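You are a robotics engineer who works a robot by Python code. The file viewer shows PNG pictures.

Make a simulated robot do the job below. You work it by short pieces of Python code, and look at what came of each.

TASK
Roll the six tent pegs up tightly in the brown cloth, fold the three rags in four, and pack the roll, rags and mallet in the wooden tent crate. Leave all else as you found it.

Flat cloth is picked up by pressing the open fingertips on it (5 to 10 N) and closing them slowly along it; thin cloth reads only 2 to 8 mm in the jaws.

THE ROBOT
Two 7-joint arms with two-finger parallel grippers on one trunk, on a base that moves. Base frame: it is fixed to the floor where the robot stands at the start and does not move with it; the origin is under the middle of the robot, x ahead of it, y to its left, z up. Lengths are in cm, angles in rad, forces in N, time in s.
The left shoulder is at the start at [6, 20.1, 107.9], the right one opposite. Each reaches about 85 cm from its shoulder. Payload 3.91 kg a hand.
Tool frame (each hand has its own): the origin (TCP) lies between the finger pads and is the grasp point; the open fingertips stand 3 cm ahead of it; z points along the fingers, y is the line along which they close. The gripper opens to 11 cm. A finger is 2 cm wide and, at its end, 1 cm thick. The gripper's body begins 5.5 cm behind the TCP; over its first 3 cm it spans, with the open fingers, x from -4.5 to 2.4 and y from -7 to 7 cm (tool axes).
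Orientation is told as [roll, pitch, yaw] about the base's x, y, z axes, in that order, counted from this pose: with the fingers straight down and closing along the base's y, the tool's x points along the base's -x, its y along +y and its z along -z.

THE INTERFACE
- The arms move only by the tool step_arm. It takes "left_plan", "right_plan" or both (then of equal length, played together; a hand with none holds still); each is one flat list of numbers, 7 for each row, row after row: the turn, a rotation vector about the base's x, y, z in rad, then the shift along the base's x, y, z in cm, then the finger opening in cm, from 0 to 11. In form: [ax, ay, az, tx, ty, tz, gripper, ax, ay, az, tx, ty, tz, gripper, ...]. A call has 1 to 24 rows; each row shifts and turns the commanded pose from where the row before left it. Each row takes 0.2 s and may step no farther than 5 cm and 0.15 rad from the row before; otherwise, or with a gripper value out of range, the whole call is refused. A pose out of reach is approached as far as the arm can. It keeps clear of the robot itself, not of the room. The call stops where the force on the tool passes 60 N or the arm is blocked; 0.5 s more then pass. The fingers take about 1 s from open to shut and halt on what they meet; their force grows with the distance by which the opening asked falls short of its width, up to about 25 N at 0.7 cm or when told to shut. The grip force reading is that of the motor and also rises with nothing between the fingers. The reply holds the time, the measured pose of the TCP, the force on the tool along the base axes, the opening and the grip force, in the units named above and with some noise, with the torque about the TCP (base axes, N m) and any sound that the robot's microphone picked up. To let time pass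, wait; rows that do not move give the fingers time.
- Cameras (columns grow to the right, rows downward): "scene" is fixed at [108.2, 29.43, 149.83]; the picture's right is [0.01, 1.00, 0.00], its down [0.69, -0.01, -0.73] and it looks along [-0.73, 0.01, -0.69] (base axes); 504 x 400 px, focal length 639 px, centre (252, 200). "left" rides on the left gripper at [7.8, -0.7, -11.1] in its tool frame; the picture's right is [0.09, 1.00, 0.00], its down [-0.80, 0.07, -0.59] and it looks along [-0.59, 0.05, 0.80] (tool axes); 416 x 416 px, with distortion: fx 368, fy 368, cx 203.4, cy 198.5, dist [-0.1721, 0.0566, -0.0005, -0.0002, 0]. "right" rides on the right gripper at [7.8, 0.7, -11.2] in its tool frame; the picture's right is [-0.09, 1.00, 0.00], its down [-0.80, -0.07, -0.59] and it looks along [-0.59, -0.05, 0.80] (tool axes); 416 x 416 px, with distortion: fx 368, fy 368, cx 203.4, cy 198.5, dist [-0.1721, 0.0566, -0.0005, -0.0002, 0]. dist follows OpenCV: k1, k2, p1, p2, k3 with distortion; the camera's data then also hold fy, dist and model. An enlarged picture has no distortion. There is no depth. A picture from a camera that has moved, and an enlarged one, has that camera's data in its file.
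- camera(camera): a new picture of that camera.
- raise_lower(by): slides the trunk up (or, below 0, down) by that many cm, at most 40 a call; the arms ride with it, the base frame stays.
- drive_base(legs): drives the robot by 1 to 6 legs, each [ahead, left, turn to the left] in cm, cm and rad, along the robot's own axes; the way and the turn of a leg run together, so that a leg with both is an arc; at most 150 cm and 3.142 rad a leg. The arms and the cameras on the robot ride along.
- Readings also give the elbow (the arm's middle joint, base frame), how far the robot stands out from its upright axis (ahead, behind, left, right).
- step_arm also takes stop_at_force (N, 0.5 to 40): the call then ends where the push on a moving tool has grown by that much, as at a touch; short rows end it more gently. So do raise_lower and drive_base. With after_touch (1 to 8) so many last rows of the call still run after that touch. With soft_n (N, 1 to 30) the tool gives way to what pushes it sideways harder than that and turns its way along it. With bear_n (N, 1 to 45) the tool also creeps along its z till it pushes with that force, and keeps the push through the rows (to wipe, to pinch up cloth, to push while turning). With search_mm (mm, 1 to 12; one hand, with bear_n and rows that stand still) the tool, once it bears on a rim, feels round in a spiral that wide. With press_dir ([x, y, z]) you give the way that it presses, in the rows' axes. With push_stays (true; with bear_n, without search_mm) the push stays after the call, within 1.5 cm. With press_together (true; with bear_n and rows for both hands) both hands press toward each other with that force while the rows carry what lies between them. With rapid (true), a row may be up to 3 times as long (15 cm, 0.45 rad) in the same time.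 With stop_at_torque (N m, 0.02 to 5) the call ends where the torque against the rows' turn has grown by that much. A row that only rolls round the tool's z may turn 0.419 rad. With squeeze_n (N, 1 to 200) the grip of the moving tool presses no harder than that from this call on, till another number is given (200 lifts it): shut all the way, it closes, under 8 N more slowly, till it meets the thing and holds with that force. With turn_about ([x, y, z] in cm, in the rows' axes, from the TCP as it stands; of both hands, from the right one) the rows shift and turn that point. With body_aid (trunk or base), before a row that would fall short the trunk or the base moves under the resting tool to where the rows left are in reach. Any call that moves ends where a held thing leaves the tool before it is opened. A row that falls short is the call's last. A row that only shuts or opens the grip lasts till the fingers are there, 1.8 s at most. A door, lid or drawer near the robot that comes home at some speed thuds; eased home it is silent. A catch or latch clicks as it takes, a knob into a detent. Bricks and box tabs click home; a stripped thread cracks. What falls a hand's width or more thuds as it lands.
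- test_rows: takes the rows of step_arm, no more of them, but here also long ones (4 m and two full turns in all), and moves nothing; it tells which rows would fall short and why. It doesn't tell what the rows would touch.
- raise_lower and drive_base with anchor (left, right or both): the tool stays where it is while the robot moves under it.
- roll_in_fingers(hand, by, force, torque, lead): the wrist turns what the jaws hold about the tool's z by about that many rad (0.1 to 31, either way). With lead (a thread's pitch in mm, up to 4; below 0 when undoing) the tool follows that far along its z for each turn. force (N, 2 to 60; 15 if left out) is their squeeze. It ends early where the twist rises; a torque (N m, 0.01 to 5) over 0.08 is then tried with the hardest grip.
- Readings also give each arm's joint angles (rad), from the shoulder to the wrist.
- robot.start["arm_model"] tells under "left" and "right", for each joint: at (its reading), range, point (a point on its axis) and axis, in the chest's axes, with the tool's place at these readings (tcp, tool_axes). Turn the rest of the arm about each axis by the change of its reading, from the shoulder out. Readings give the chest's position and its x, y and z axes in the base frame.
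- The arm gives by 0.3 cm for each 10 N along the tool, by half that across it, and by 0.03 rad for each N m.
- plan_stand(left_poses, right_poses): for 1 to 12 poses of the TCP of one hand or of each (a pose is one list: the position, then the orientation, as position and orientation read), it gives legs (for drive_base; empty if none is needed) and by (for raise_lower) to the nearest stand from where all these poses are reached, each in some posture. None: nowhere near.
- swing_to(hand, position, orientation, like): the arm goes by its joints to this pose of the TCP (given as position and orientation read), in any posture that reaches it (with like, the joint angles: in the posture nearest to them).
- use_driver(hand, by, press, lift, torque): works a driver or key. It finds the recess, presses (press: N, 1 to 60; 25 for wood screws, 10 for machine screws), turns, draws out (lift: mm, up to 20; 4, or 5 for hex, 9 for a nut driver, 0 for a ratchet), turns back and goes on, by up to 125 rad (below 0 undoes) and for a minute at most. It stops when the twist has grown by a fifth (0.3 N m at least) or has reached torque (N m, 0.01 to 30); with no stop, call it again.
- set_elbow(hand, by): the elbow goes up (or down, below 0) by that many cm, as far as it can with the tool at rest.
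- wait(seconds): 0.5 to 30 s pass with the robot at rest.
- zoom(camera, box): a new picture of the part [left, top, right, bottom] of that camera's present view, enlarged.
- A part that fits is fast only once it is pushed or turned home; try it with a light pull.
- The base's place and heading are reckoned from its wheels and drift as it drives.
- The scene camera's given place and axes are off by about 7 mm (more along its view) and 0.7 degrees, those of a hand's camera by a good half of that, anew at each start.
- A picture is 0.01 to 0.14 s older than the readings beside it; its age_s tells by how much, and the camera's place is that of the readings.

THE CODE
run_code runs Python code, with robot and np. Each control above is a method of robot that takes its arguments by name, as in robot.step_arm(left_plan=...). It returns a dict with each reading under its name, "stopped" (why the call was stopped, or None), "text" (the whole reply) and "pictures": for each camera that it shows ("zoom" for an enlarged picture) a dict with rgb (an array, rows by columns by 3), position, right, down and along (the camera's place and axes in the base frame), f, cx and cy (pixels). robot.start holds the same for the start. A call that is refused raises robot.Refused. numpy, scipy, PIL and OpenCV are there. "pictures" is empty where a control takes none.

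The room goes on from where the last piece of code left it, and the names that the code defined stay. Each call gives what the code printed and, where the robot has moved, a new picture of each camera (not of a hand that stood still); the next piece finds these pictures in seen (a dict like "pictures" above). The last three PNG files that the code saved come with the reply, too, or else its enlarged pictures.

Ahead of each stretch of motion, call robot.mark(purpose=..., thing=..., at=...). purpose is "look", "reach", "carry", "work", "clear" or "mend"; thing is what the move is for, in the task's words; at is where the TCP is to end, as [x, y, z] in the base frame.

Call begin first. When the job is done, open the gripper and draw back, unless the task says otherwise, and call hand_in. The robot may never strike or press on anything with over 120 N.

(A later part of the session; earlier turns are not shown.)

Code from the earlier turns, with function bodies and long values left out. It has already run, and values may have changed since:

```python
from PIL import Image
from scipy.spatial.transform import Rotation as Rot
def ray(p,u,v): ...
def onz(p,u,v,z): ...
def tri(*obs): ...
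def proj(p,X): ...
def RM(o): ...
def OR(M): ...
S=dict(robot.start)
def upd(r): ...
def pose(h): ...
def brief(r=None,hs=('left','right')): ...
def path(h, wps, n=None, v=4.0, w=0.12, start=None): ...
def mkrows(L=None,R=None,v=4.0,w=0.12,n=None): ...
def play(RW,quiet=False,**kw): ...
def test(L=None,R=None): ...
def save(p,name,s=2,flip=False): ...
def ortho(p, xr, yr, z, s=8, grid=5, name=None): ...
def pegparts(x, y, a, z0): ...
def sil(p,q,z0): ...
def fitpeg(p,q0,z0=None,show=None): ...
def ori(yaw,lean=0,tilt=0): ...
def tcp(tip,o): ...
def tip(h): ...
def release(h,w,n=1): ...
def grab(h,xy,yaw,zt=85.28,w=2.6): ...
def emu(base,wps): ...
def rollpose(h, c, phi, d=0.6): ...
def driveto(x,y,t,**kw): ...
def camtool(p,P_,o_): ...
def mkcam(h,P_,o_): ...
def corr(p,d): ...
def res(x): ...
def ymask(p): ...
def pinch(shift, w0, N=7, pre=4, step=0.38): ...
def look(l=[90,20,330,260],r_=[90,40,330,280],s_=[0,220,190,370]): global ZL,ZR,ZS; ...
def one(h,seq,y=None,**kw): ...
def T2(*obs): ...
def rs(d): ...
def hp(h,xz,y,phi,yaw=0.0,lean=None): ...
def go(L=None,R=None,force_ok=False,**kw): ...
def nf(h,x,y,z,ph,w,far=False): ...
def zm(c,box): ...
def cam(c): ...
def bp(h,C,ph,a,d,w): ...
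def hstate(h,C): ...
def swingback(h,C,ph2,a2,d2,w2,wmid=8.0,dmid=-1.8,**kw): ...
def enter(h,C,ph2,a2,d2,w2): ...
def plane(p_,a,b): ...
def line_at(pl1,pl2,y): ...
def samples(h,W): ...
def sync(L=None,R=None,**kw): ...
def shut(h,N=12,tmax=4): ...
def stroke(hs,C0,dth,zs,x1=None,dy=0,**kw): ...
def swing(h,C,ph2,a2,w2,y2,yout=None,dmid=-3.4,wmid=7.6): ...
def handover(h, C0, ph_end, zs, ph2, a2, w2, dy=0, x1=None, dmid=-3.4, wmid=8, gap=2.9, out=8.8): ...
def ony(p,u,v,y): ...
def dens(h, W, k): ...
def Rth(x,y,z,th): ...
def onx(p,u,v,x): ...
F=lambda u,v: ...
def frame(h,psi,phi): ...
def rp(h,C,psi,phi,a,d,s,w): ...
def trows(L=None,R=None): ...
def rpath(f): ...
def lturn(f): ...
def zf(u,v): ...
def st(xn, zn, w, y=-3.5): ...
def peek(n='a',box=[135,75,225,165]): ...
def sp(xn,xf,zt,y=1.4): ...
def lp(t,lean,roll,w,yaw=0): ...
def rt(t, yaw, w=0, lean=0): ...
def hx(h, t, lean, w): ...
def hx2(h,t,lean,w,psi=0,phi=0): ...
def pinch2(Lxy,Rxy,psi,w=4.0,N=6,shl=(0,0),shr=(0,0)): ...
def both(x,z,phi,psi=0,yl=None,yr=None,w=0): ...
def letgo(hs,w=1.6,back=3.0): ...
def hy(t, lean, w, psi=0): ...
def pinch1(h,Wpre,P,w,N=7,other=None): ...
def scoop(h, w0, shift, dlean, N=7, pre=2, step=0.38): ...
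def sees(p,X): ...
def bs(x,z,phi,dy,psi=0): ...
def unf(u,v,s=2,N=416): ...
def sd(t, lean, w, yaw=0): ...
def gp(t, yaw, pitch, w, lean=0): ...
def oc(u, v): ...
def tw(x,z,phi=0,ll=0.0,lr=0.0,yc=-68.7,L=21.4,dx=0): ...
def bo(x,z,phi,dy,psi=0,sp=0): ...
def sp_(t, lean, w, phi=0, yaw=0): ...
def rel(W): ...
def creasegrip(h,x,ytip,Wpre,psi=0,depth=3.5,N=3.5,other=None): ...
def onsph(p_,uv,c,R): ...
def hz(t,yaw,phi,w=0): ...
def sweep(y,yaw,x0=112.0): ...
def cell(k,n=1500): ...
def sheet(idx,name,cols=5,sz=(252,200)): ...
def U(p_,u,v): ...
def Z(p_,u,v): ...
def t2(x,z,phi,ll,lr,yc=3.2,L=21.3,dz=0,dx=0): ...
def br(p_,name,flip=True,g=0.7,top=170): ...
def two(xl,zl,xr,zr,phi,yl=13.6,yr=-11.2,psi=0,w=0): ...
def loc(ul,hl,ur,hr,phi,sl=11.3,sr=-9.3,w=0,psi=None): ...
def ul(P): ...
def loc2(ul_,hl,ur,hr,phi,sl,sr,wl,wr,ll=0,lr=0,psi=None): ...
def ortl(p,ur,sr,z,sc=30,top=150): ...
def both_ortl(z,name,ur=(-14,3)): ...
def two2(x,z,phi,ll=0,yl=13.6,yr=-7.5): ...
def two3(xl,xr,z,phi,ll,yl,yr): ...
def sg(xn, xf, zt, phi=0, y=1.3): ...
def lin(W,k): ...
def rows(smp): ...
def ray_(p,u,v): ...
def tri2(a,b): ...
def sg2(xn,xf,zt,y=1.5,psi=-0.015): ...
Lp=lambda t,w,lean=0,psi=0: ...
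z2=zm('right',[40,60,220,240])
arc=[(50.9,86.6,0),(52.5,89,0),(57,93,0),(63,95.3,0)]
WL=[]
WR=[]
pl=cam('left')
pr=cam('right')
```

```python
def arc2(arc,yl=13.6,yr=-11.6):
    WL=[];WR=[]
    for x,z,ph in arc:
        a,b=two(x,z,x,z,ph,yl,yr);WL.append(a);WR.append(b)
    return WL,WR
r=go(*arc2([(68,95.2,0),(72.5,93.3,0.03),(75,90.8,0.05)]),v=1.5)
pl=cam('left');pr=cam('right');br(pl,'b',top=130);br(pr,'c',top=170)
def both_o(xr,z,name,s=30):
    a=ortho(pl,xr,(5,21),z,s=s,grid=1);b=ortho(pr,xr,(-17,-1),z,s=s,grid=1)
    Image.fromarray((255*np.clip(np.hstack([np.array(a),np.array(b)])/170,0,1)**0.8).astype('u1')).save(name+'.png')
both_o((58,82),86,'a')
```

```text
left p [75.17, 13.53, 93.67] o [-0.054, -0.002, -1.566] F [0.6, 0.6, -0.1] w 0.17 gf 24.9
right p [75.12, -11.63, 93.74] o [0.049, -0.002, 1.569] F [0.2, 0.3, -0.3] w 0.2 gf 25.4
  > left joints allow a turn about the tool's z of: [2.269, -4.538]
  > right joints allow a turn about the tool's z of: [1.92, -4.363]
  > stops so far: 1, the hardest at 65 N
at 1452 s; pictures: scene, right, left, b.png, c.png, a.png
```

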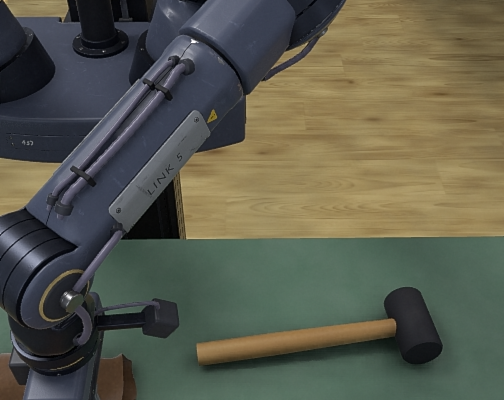

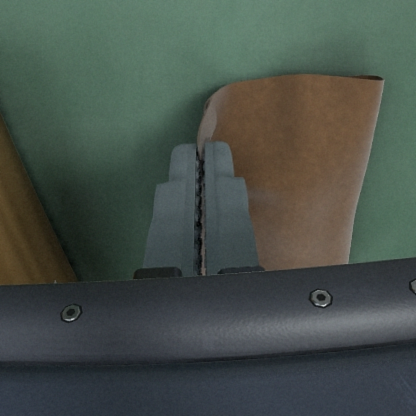

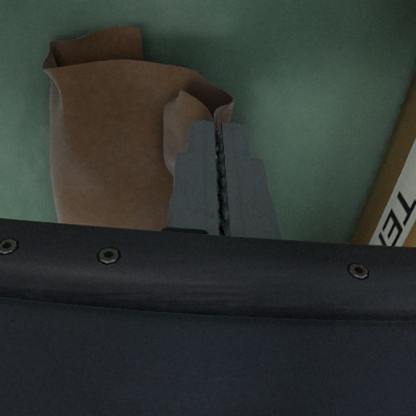

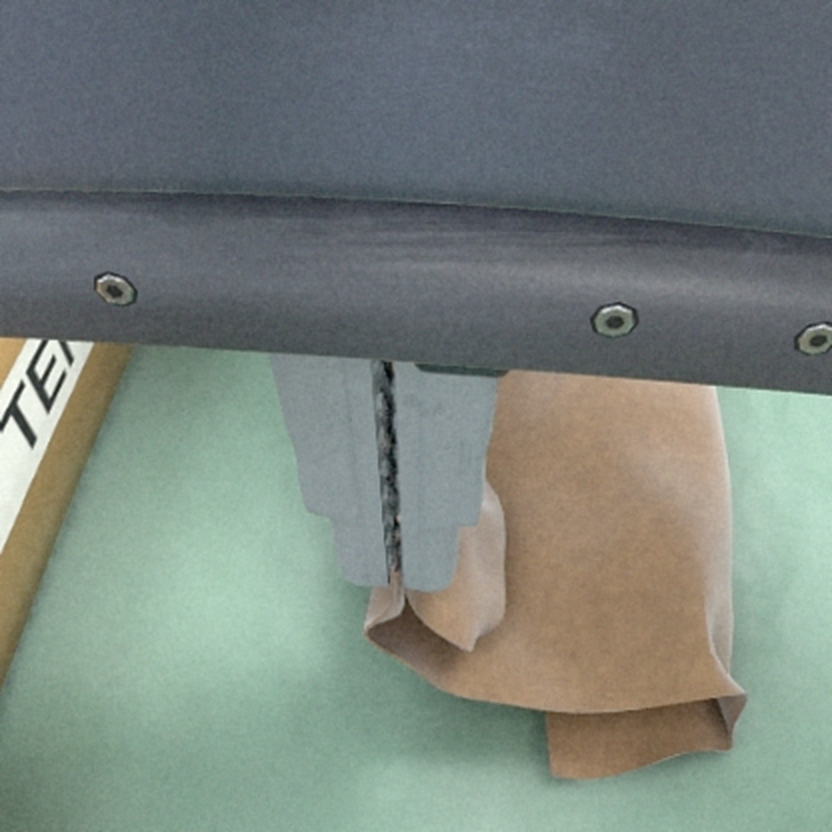

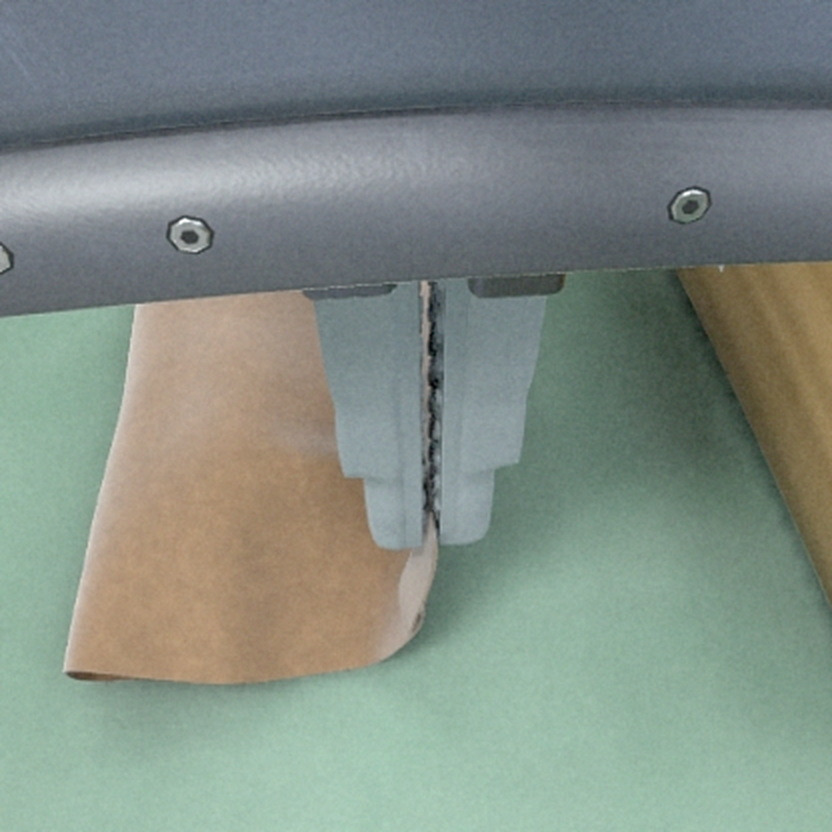

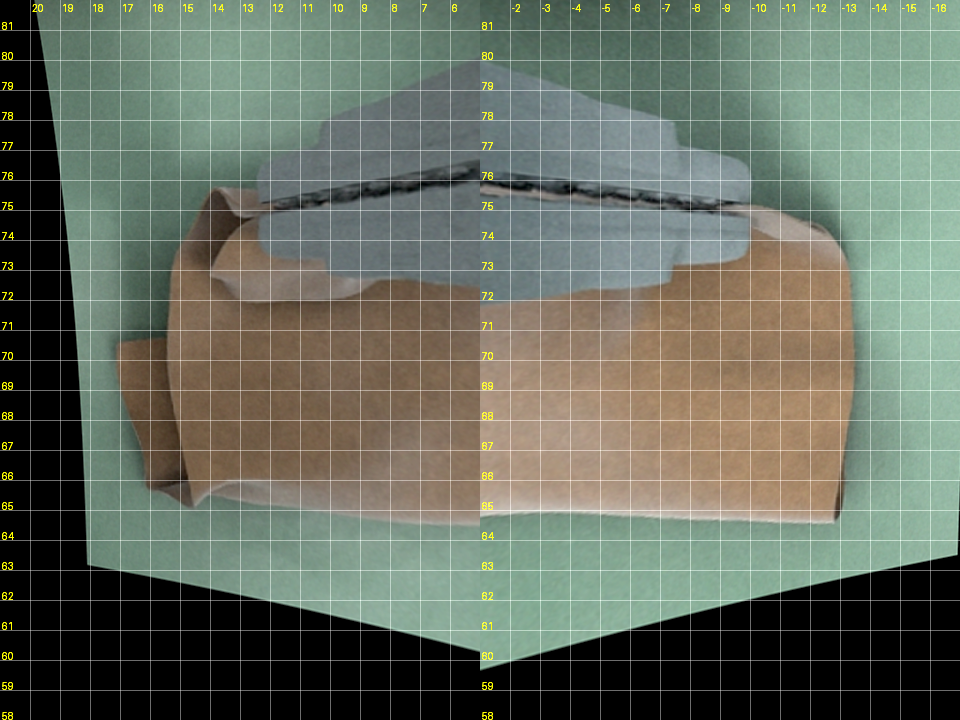

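```python
r=go(*arc2([(75.6,88.8,0.1),(76.0,86.4,0.15)],14.2,-11.0),v=0.9)
pl=cam('left');pr=cam('right');br(pl,'b',top=130);br(pr,'c',top=170)
both_o((58,82),86,'a')
```

```text
left p [76.44, 14.24, 89.41] o [-0.147, 0.0, -1.574] F [0.1, 0.6, 0.5] w 0.17 gf 25.2
right p [76.51, -11.09, 89.44] o [0.152, 0.0, 1.569] F [0.4, 0.1, -0.6] w 0.2 gf 24.8
  > left joints allow a turn about the tool's z of: [2.094, -4.538]
  > right joints allow a turn about the tool's z of: [1.92, -4.363]
  > stops so far: 1, the hardest at 65 N
at 1454 s; pictures: scene, right, left, b.png, c.png, a.png
```

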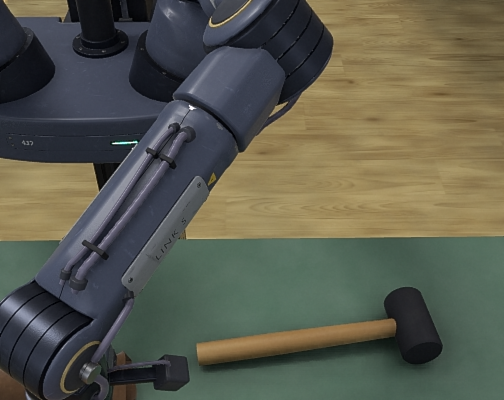

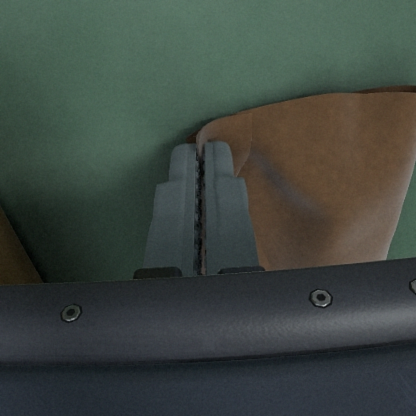

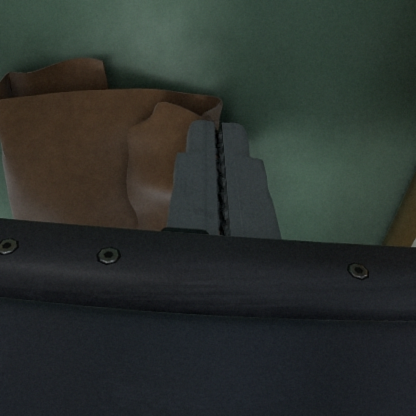

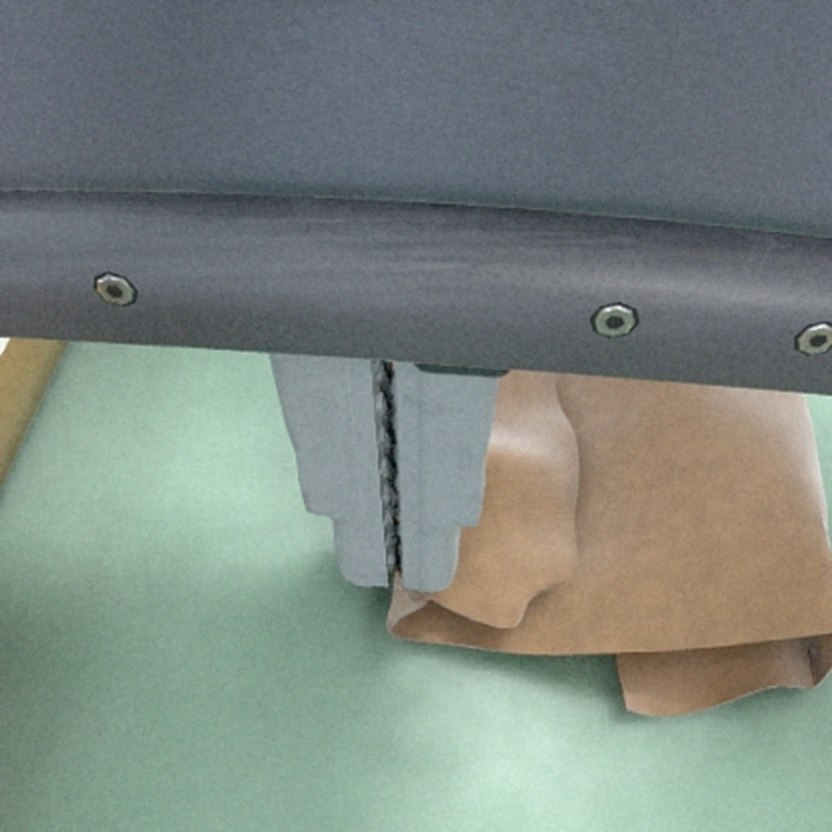

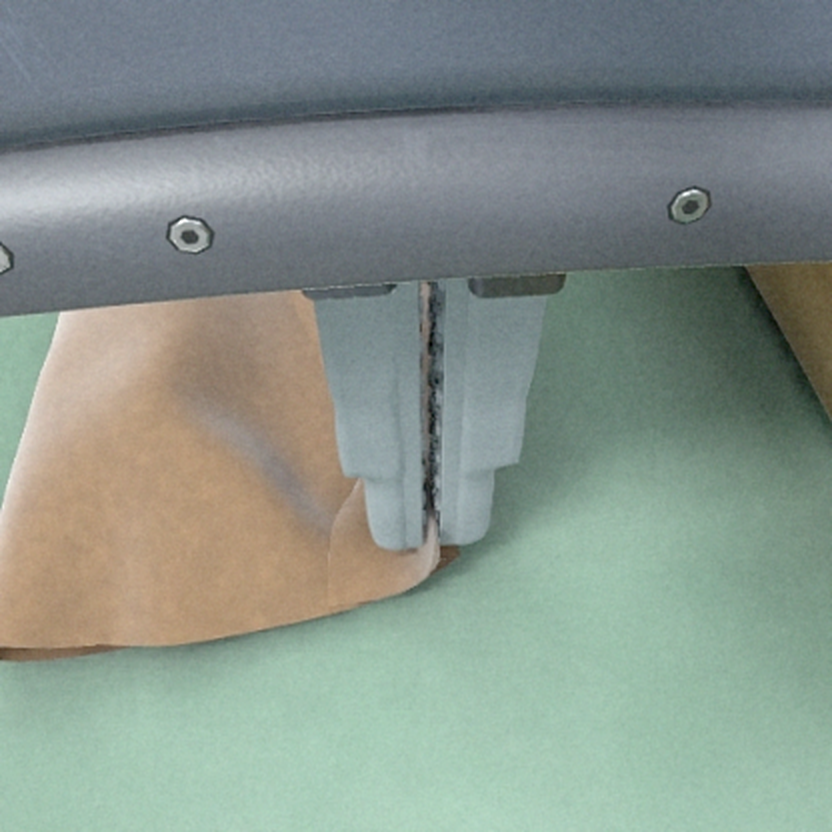

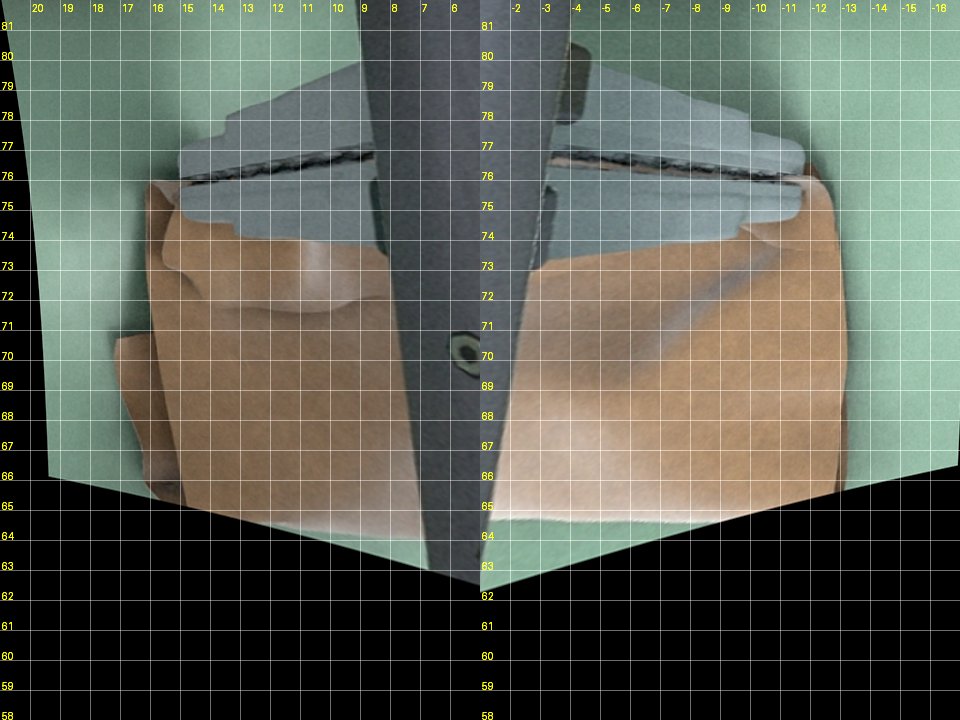

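```python
r=go(*arc2([(76.6,86.3,0.15)],14.2,-11.0),v=0.4,quiet=True)
robot.mark(purpose='reach',thing='brown cloth (ends of the pocket)',at=[72,-11,93])
rw_=[[0,0,0,0.3,0,0.1,1.0],[0,0,0,0.4,0,0.15,1.9],[0,0,0,0,0,0.2,1.9],[0,0,0,0.4,0,0.8,1.9],[0,0,0,0.3,0,1.5,1.9]]
r=play({'left':rw_,'right':rw_},quiet=True,squeeze_n=200)
r=go([hx2('left',(72.5,15.5,92),0.15,5)],[hx2('right',(72.5,-11.5,92),-0.15,5)],v=2)
pl=cam('left');pr=cam('right');br(pl,'b',top=130);br(pr,'c',top=170)
both_o((60,84),86,'a')
```

```text
left p [72.42, 15.91, 95.0] o [0.002, -0.152, -1.566] F [0.7, 0.6, -0.1] w 4.96 gf 0.1
right p [72.52, -11.92, 94.93] o [0.0, -0.147, 1.574] F [0.1, 0.1, -0.2] w 5.02 gf 0.1
  > left joints allow a turn about the tool's z of: [2.269, -4.887]
  > right joints allow a turn about the tool's z of: [2.094, -4.363]
  > stops so far: 1, the hardest at 65 N
at 1457 s; pictures: scene, right, left, b.png, c.png, a.png
```

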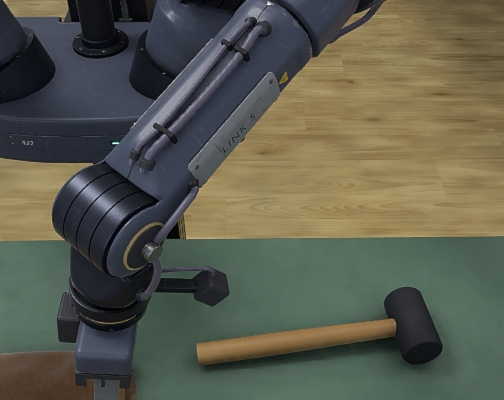

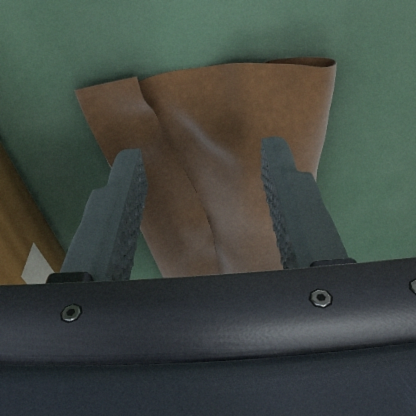

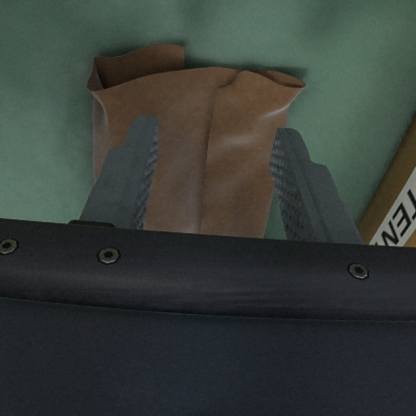

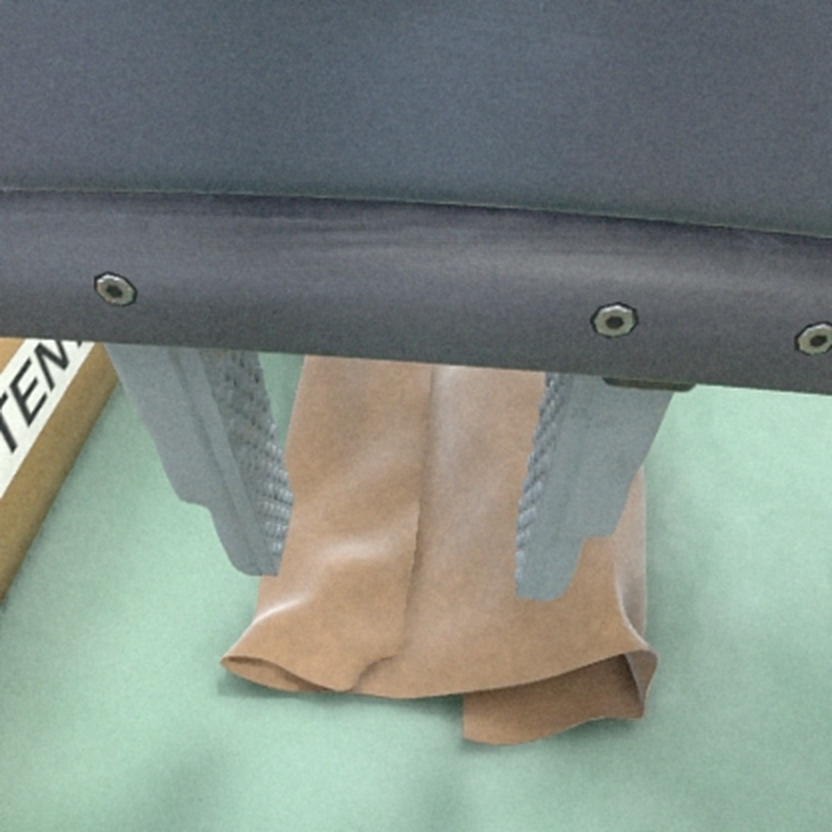

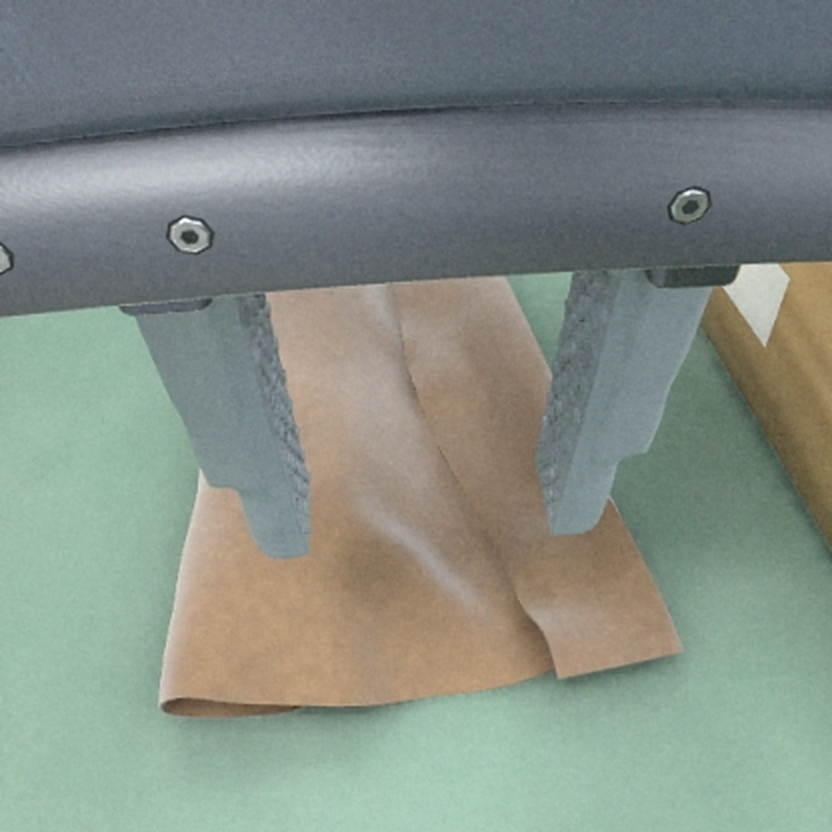

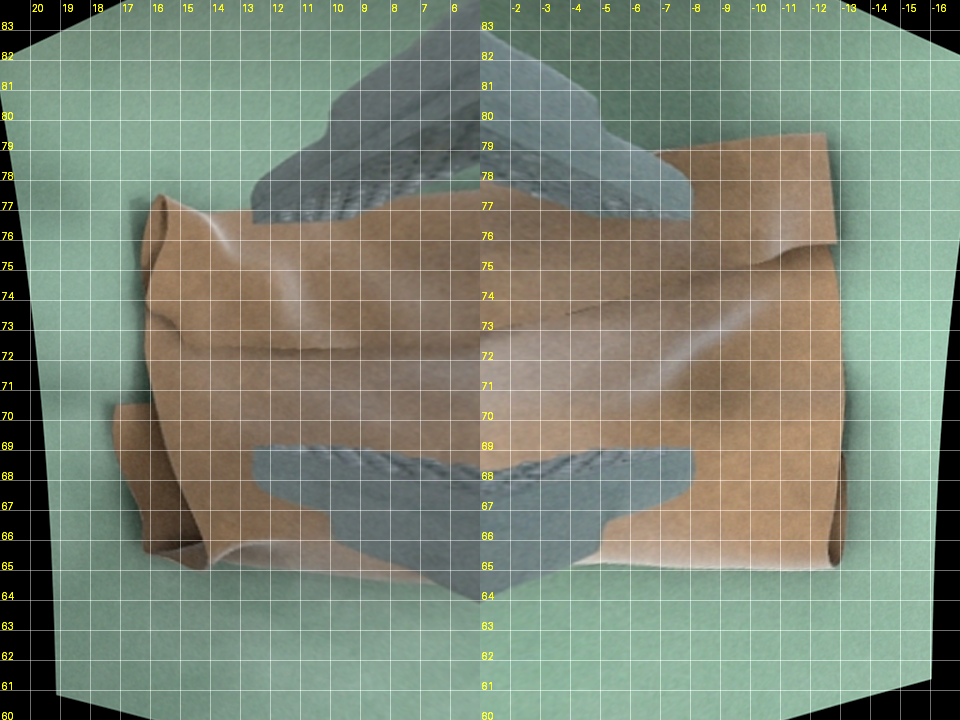

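```python
def ye(xl,yl,xr,yr,z,w,phi=0,lean=0,zr=None):
    # both hands closing along y; yl,yr = faces of the inner pads; lean>0: bodies outward
    Ml=Rot.from_euler('y',phi).as_matrix()@Rot.from_euler('x',-lean).as_matrix()@RM([0,0,0])
    Mr=Rot.from_euler('y',phi).as_matrix()@Rot.from_euler('x',lean).as_matrix()@RM([0,0,np.pi])
    tl=np.array([xl,yl+w/2,z]);tr=np.array([xr,yr-w/2,z if zr is None else zr])
    return (tl-3*Ml[:,2],OR(Ml),w),(tr-3*Mr[:,2],OR(Mr),w)
a,b=ye(70.0,13.7,70.6,-9.8,89,4.3)
WL=[hx2('left',(71,15.8,91),0.05,4.5,0.8),a];WR=[hx2('right',(71.5,-11.9,91),-0.05,4.5,0.8),b]
more=[ye(70.0,13.7,70.6,-9.8,85.3,4.3),ye(66,13.5,66,-9.6,91,0),ye(68,13.5,68,-9.6,102,0),ye(78,13.5,78,-9.6,104,0),ye(83,13.5,83,-9.6,92,0)]
t=test(WL+[m[0] for m in more],WR+[m[1] for m in more])
if 'every row is in reach' in t['text']:
    r=go(WL,WR,v=2,w=0.14)
pl=cam('left');pr=cam('right');br(pl,'b',top=130,flip=False);br(pr,'c',top=170,flip=False)
```

```text
every row is in reach
left p [70.07, 15.93, 92.0] o [-0.002, 0.007, 0.002] F [0.6, 0.7, 0.0] w 4.35 gf 0.1
right p [70.53, -11.98, 92.09] o [0.0, -0.003, -3.138] F [0.2, -0.3, 0.0] w 4.41 gf 0.1
  > left joints allow a turn about the tool's z of: [4.014, -3.142]
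  > right joints allow a turn about the tool's z of: [3.665, -2.793]
  > stops so far: 1, the hardest at 65 N
at 1460 s; pictures: scene, right, left, b.png, c.png
```

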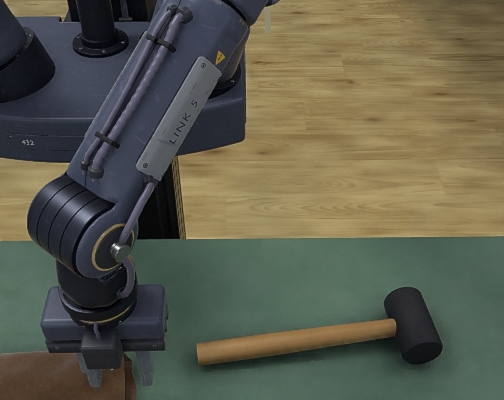

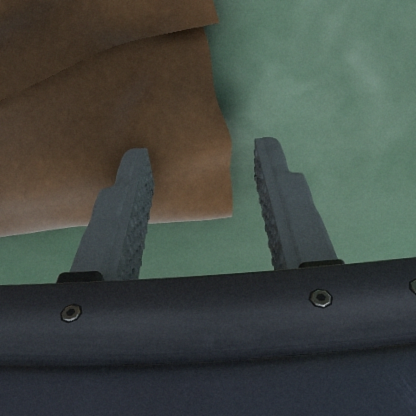

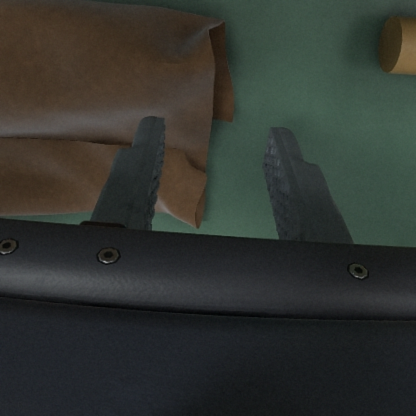

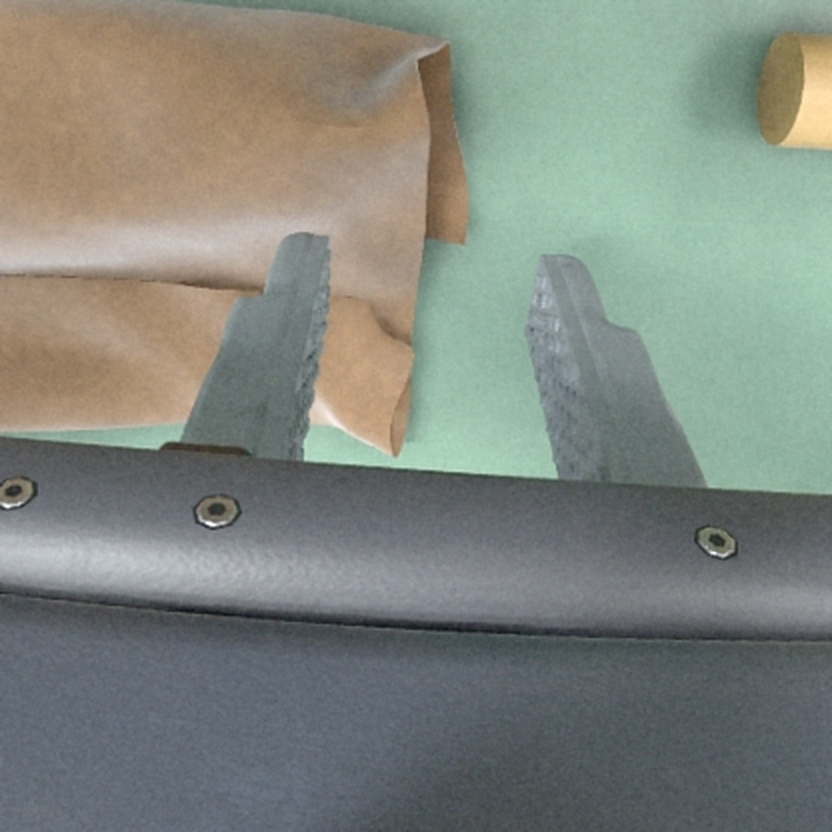

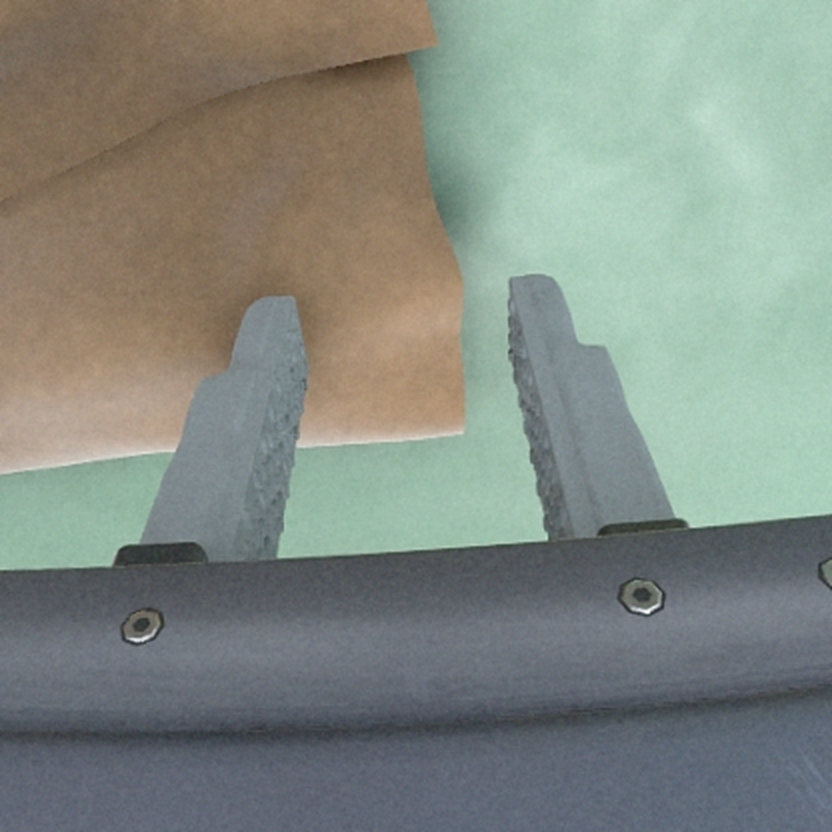

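```python
def both_o2(xr,z,name,s=40,yl=(9,21),yr=(-17,-5)):
    a=ortho(pl,xr,yl,z,s=s,grid=1);b=ortho(pr,xr,yr,z,s=s,grid=1)
    Image.fromarray((255*np.clip(np.hstack([np.array(a),np.array(b)])/170,0,1)**0.8).astype('u1')).save(name+'.png')
both_o2((62,80),85.4,'a');both_o2((62,80),86.6,'b');print(pl['position'],pr['position'])
```

```text
[ 62.629  14.81  103.426] [ 78.748 -12.677 102.927]
at 1460 s; pictures: a.png, b.png
```

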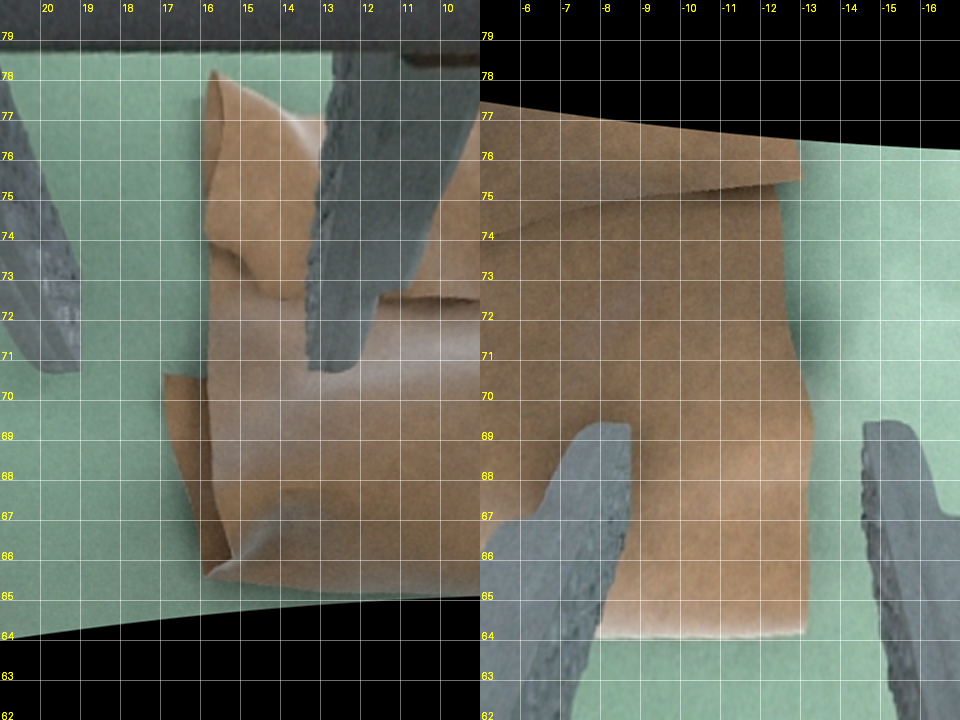

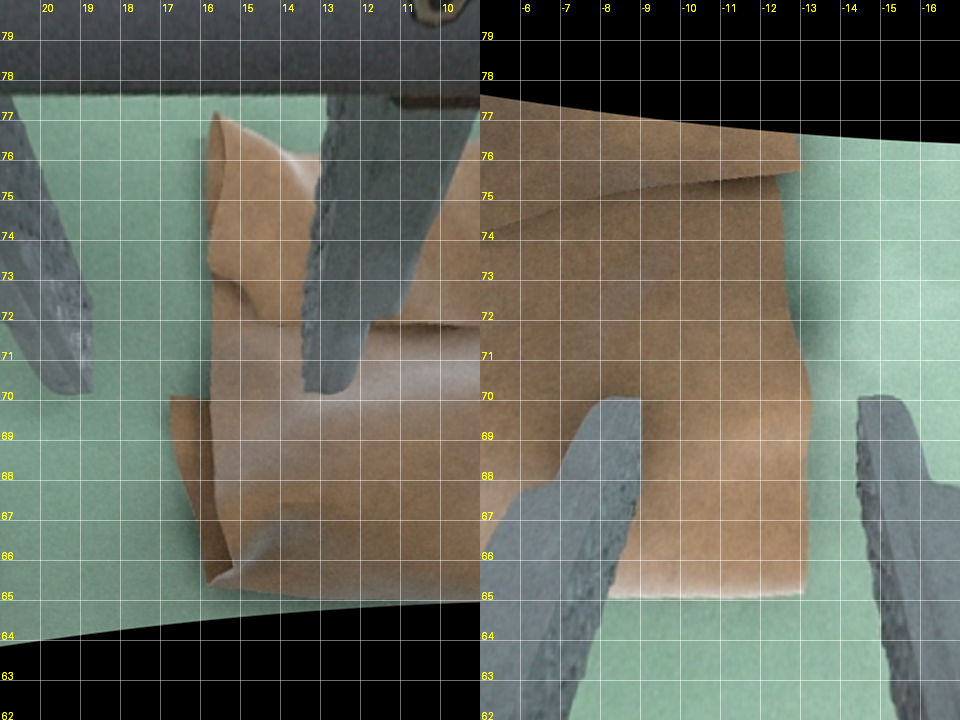

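```python
a,b=ye(69.9,13.5,70.6,-9.8,86.0,4.3)
r=go([a],[b],v=0.9,quiet=True)
a,b=ye(69.9,13.5,70.6,-9.8,85.2,4.3)
r=go([a],[b],v=0.3,stop_at_force=3)
pl=cam('left');pr=cam('right');br(pl,'b',top=130,flip=False);br(pr,'c',top=170,flip=False)
both_o2((62,80),85.6,'a');print(tip('left'),tip('right'))
```

```text
left p [69.89, 15.65, 88.25] o [-0.002, -0.002, 0.0] F [0.7, 1.0, 1.0] w 4.35 gf 0.1
right p [70.68, -11.94, 88.28] o [-0.002, -0.007, -3.14] F [0.1, 0.2, -0.1] w 4.41 gf 0.0
  > left joints allow a turn about the tool's z of: [4.014, -3.142]
  > right joints allow a turn about the tool's z of: [3.665, -2.793]
  > stops so far: 1, the hardest at 65 N
[69.896 15.644 85.25 ] [ 70.659 -11.934  85.28 ]
at 1463 s; pictures: scene, right, left, b.png, c.png, a.png
```

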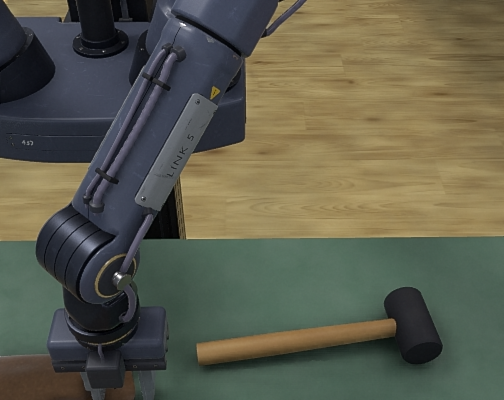

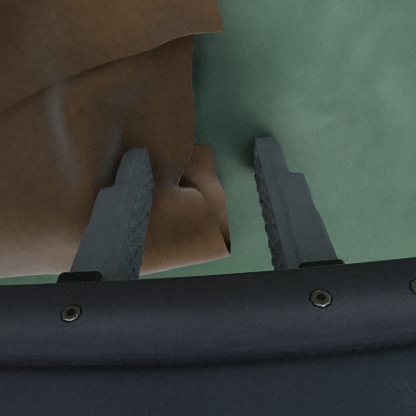

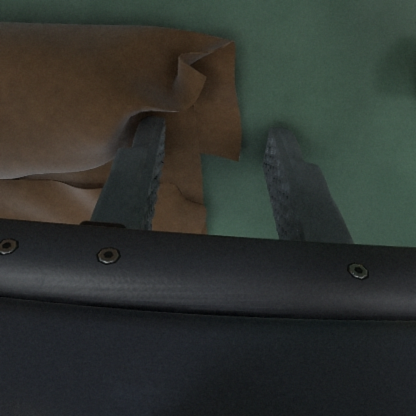

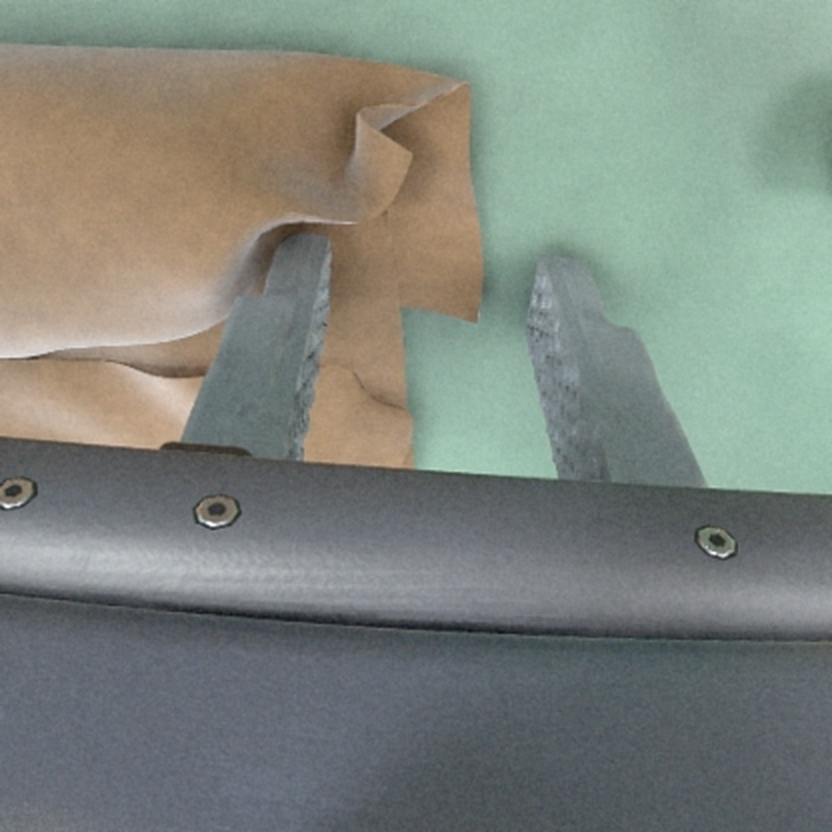

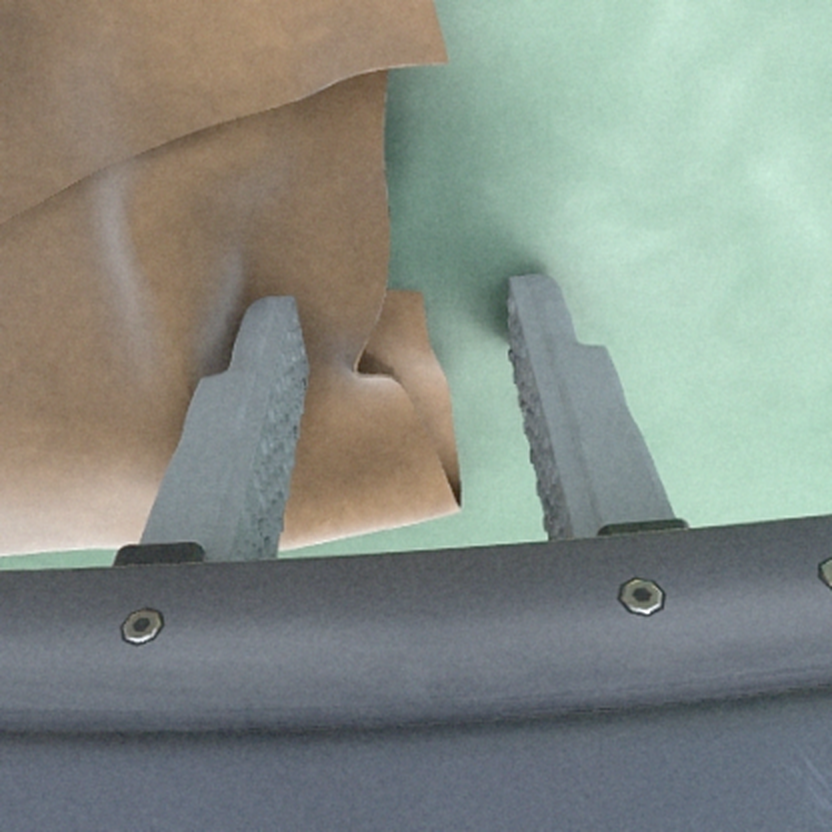

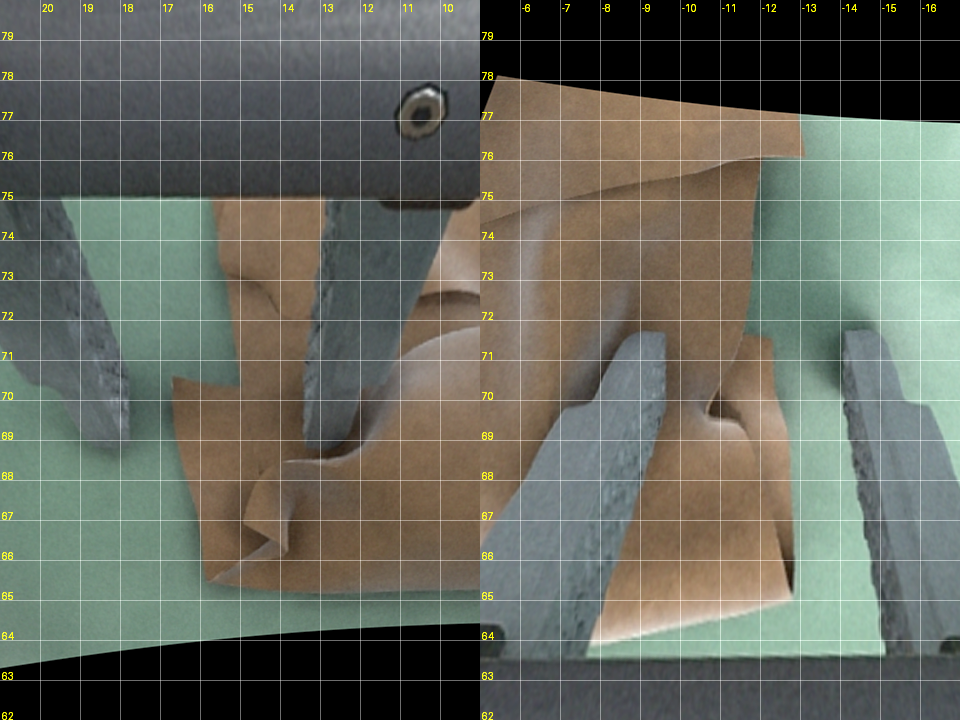

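```python
robot.mark(purpose='work',thing='brown cloth round the tent pegs',at=[70.6,-9.8,88.2])
r=pinch({'left':(0,-2.15),'right':(0,2.15)},4.3,N=6,pre=3)
if min(S['left_grasp_force'],S['right_grasp_force'])<15: r=play({'left':[[0]*7],'right':[[0]*7]},squeeze_n=20)
pl=cam('left');pr=cam('right')
z1=zm('left',[130,50,290,210]);br(z1,'b',top=130,flip=False);z2=zm('right',[120,70,280,230]);br(z2,'c',top=170,flip=False)
```

```text
left p [69.95, 13.48, 88.2] o [0.0, 0.003, -0.003] F [0.1, 2.4, 7.1] w 0.29 gf 3.3
right p [70.68, -9.86, 88.16] o [-0.002, -0.002, -3.142] F [1.1, -1.2, 5.8] w 0.26 gf 25.5
  > left joints allow a turn about the tool's z of: [4.014, -2.967]
  > right joints allow a turn about the tool's z of: [3.665, -2.793]
  > stops so far: 1, the hardest at 65 N
left p [69.95, 13.41, 88.21] o [0.0, 0.003, -0.005] F [0.0, 2.2, 6.9] w 0.17 gf 25.0
right p [70.68, -9.85, 88.16] o [-0.002, -0.002, -3.142] F [0.9, -1.4, 6.0] w 0.26 gf 25.1
  > left joints allow a turn about the tool's z of: [4.014, -2.967]
  > right joints allow a turn about the tool's z of: [3.665, -2.793]
  > stops so far: 1, the hardest at 65 N
at 1467 s; pictures: scene, right, left, b.png, c.png
```

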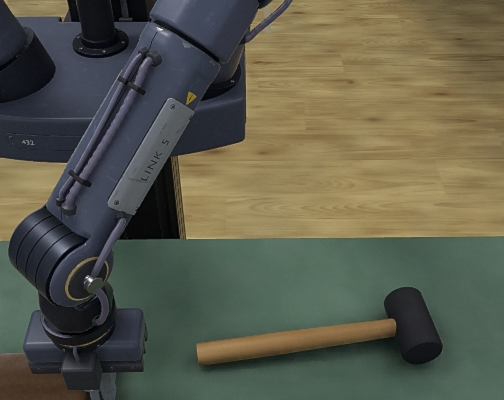

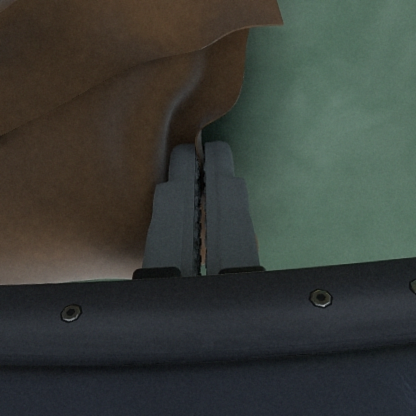

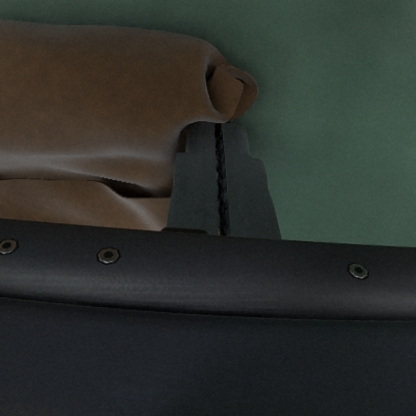

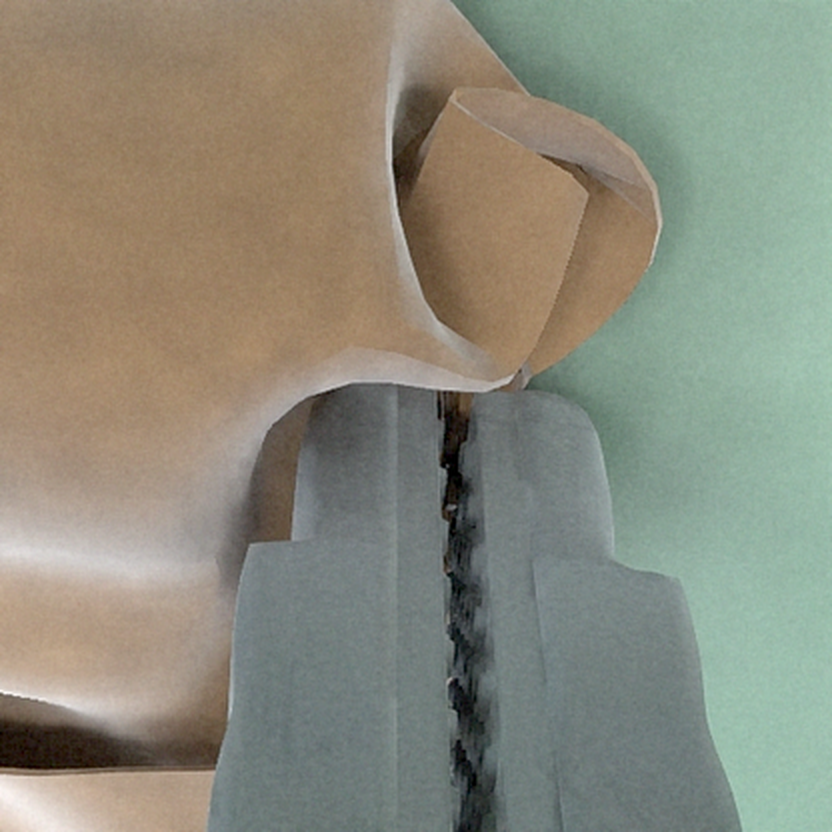

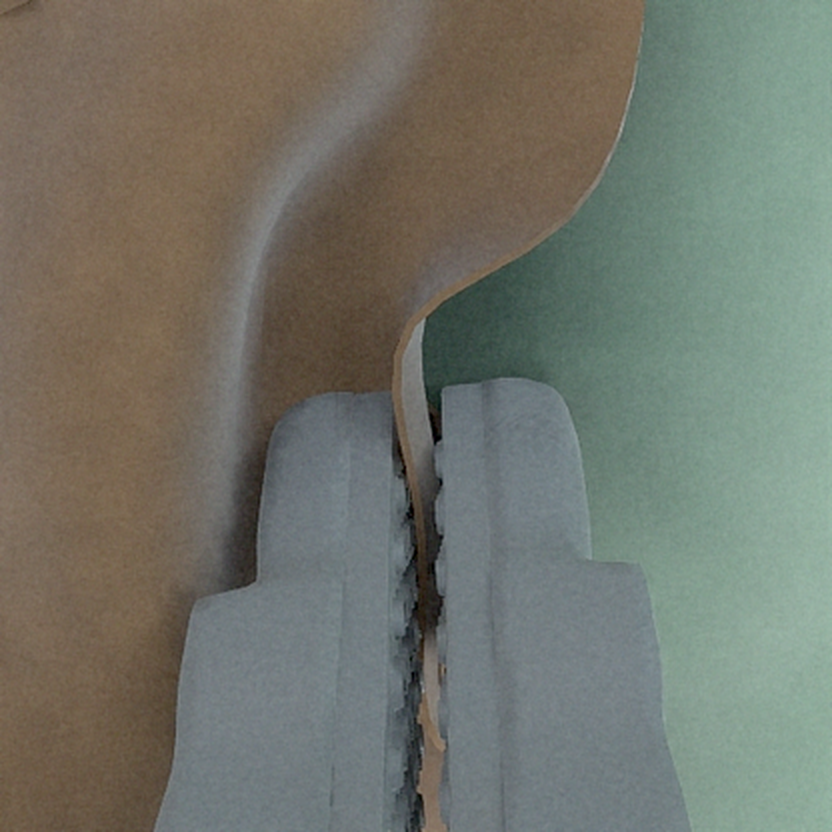

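```python
def yy(pts,w=0):
    WL=[];WR=[]
    for q in pts:
        x,z,d=q[:3];ph=q[3] if len(q)>3 else 0
        dy=q[4] if len(q)>4 else 0
        a,b=ye(x-0.3,13.45-d/2+dy,x+0.3,-9.85+d/2+dy,z,w,ph);WL.append(a);WR.append(b)
    return WL,WR
r=go(*yy([(70.3,86.2,0),(70.2,87.4,0.05)]),v=0.6)
r=upd(robot.wait(seconds=0.5));brief(r)
pl=cam('left');pr=cam('right');br(pl,'b',top=130,flip=False);br(pr,'c',top=170,flip=False)
z1=zm('left',[130,20,290,180]);br(z1,'a',top=130,flip=False)
```

```text
left p [69.84, 13.43, 90.16] o [0.0, -0.003, 0.003] F [0.6, 0.8, 0.1] w 0.17 gf 24.8
right p [70.46, -9.74, 90.12] o [-0.002, -0.004, -3.142] F [0.0, 0.3, -0.8] w 0.23 gf 25.0
  > left joints allow a turn about the tool's z of: [4.014, -2.967]
  > right joints allow a turn about the tool's z of: [3.665, -2.793]
  > stops so far: 1, the hardest at 65 N
left p [69.82, 13.46, 90.17] o [0.0, -0.003, 0.003] F [0.6, 0.7, 0.2] w 0.17 gf 24.7
right p [70.47, -9.73, 90.09] o [-0.002, -0.004, -3.142] F [0.3, 0.0, -0.7] w 0.23 gf 24.9
  > stops so far: 1, the hardest at 65 N
at 1469 s; pictures: scene, right, left, b.png, c.png, a.png
```

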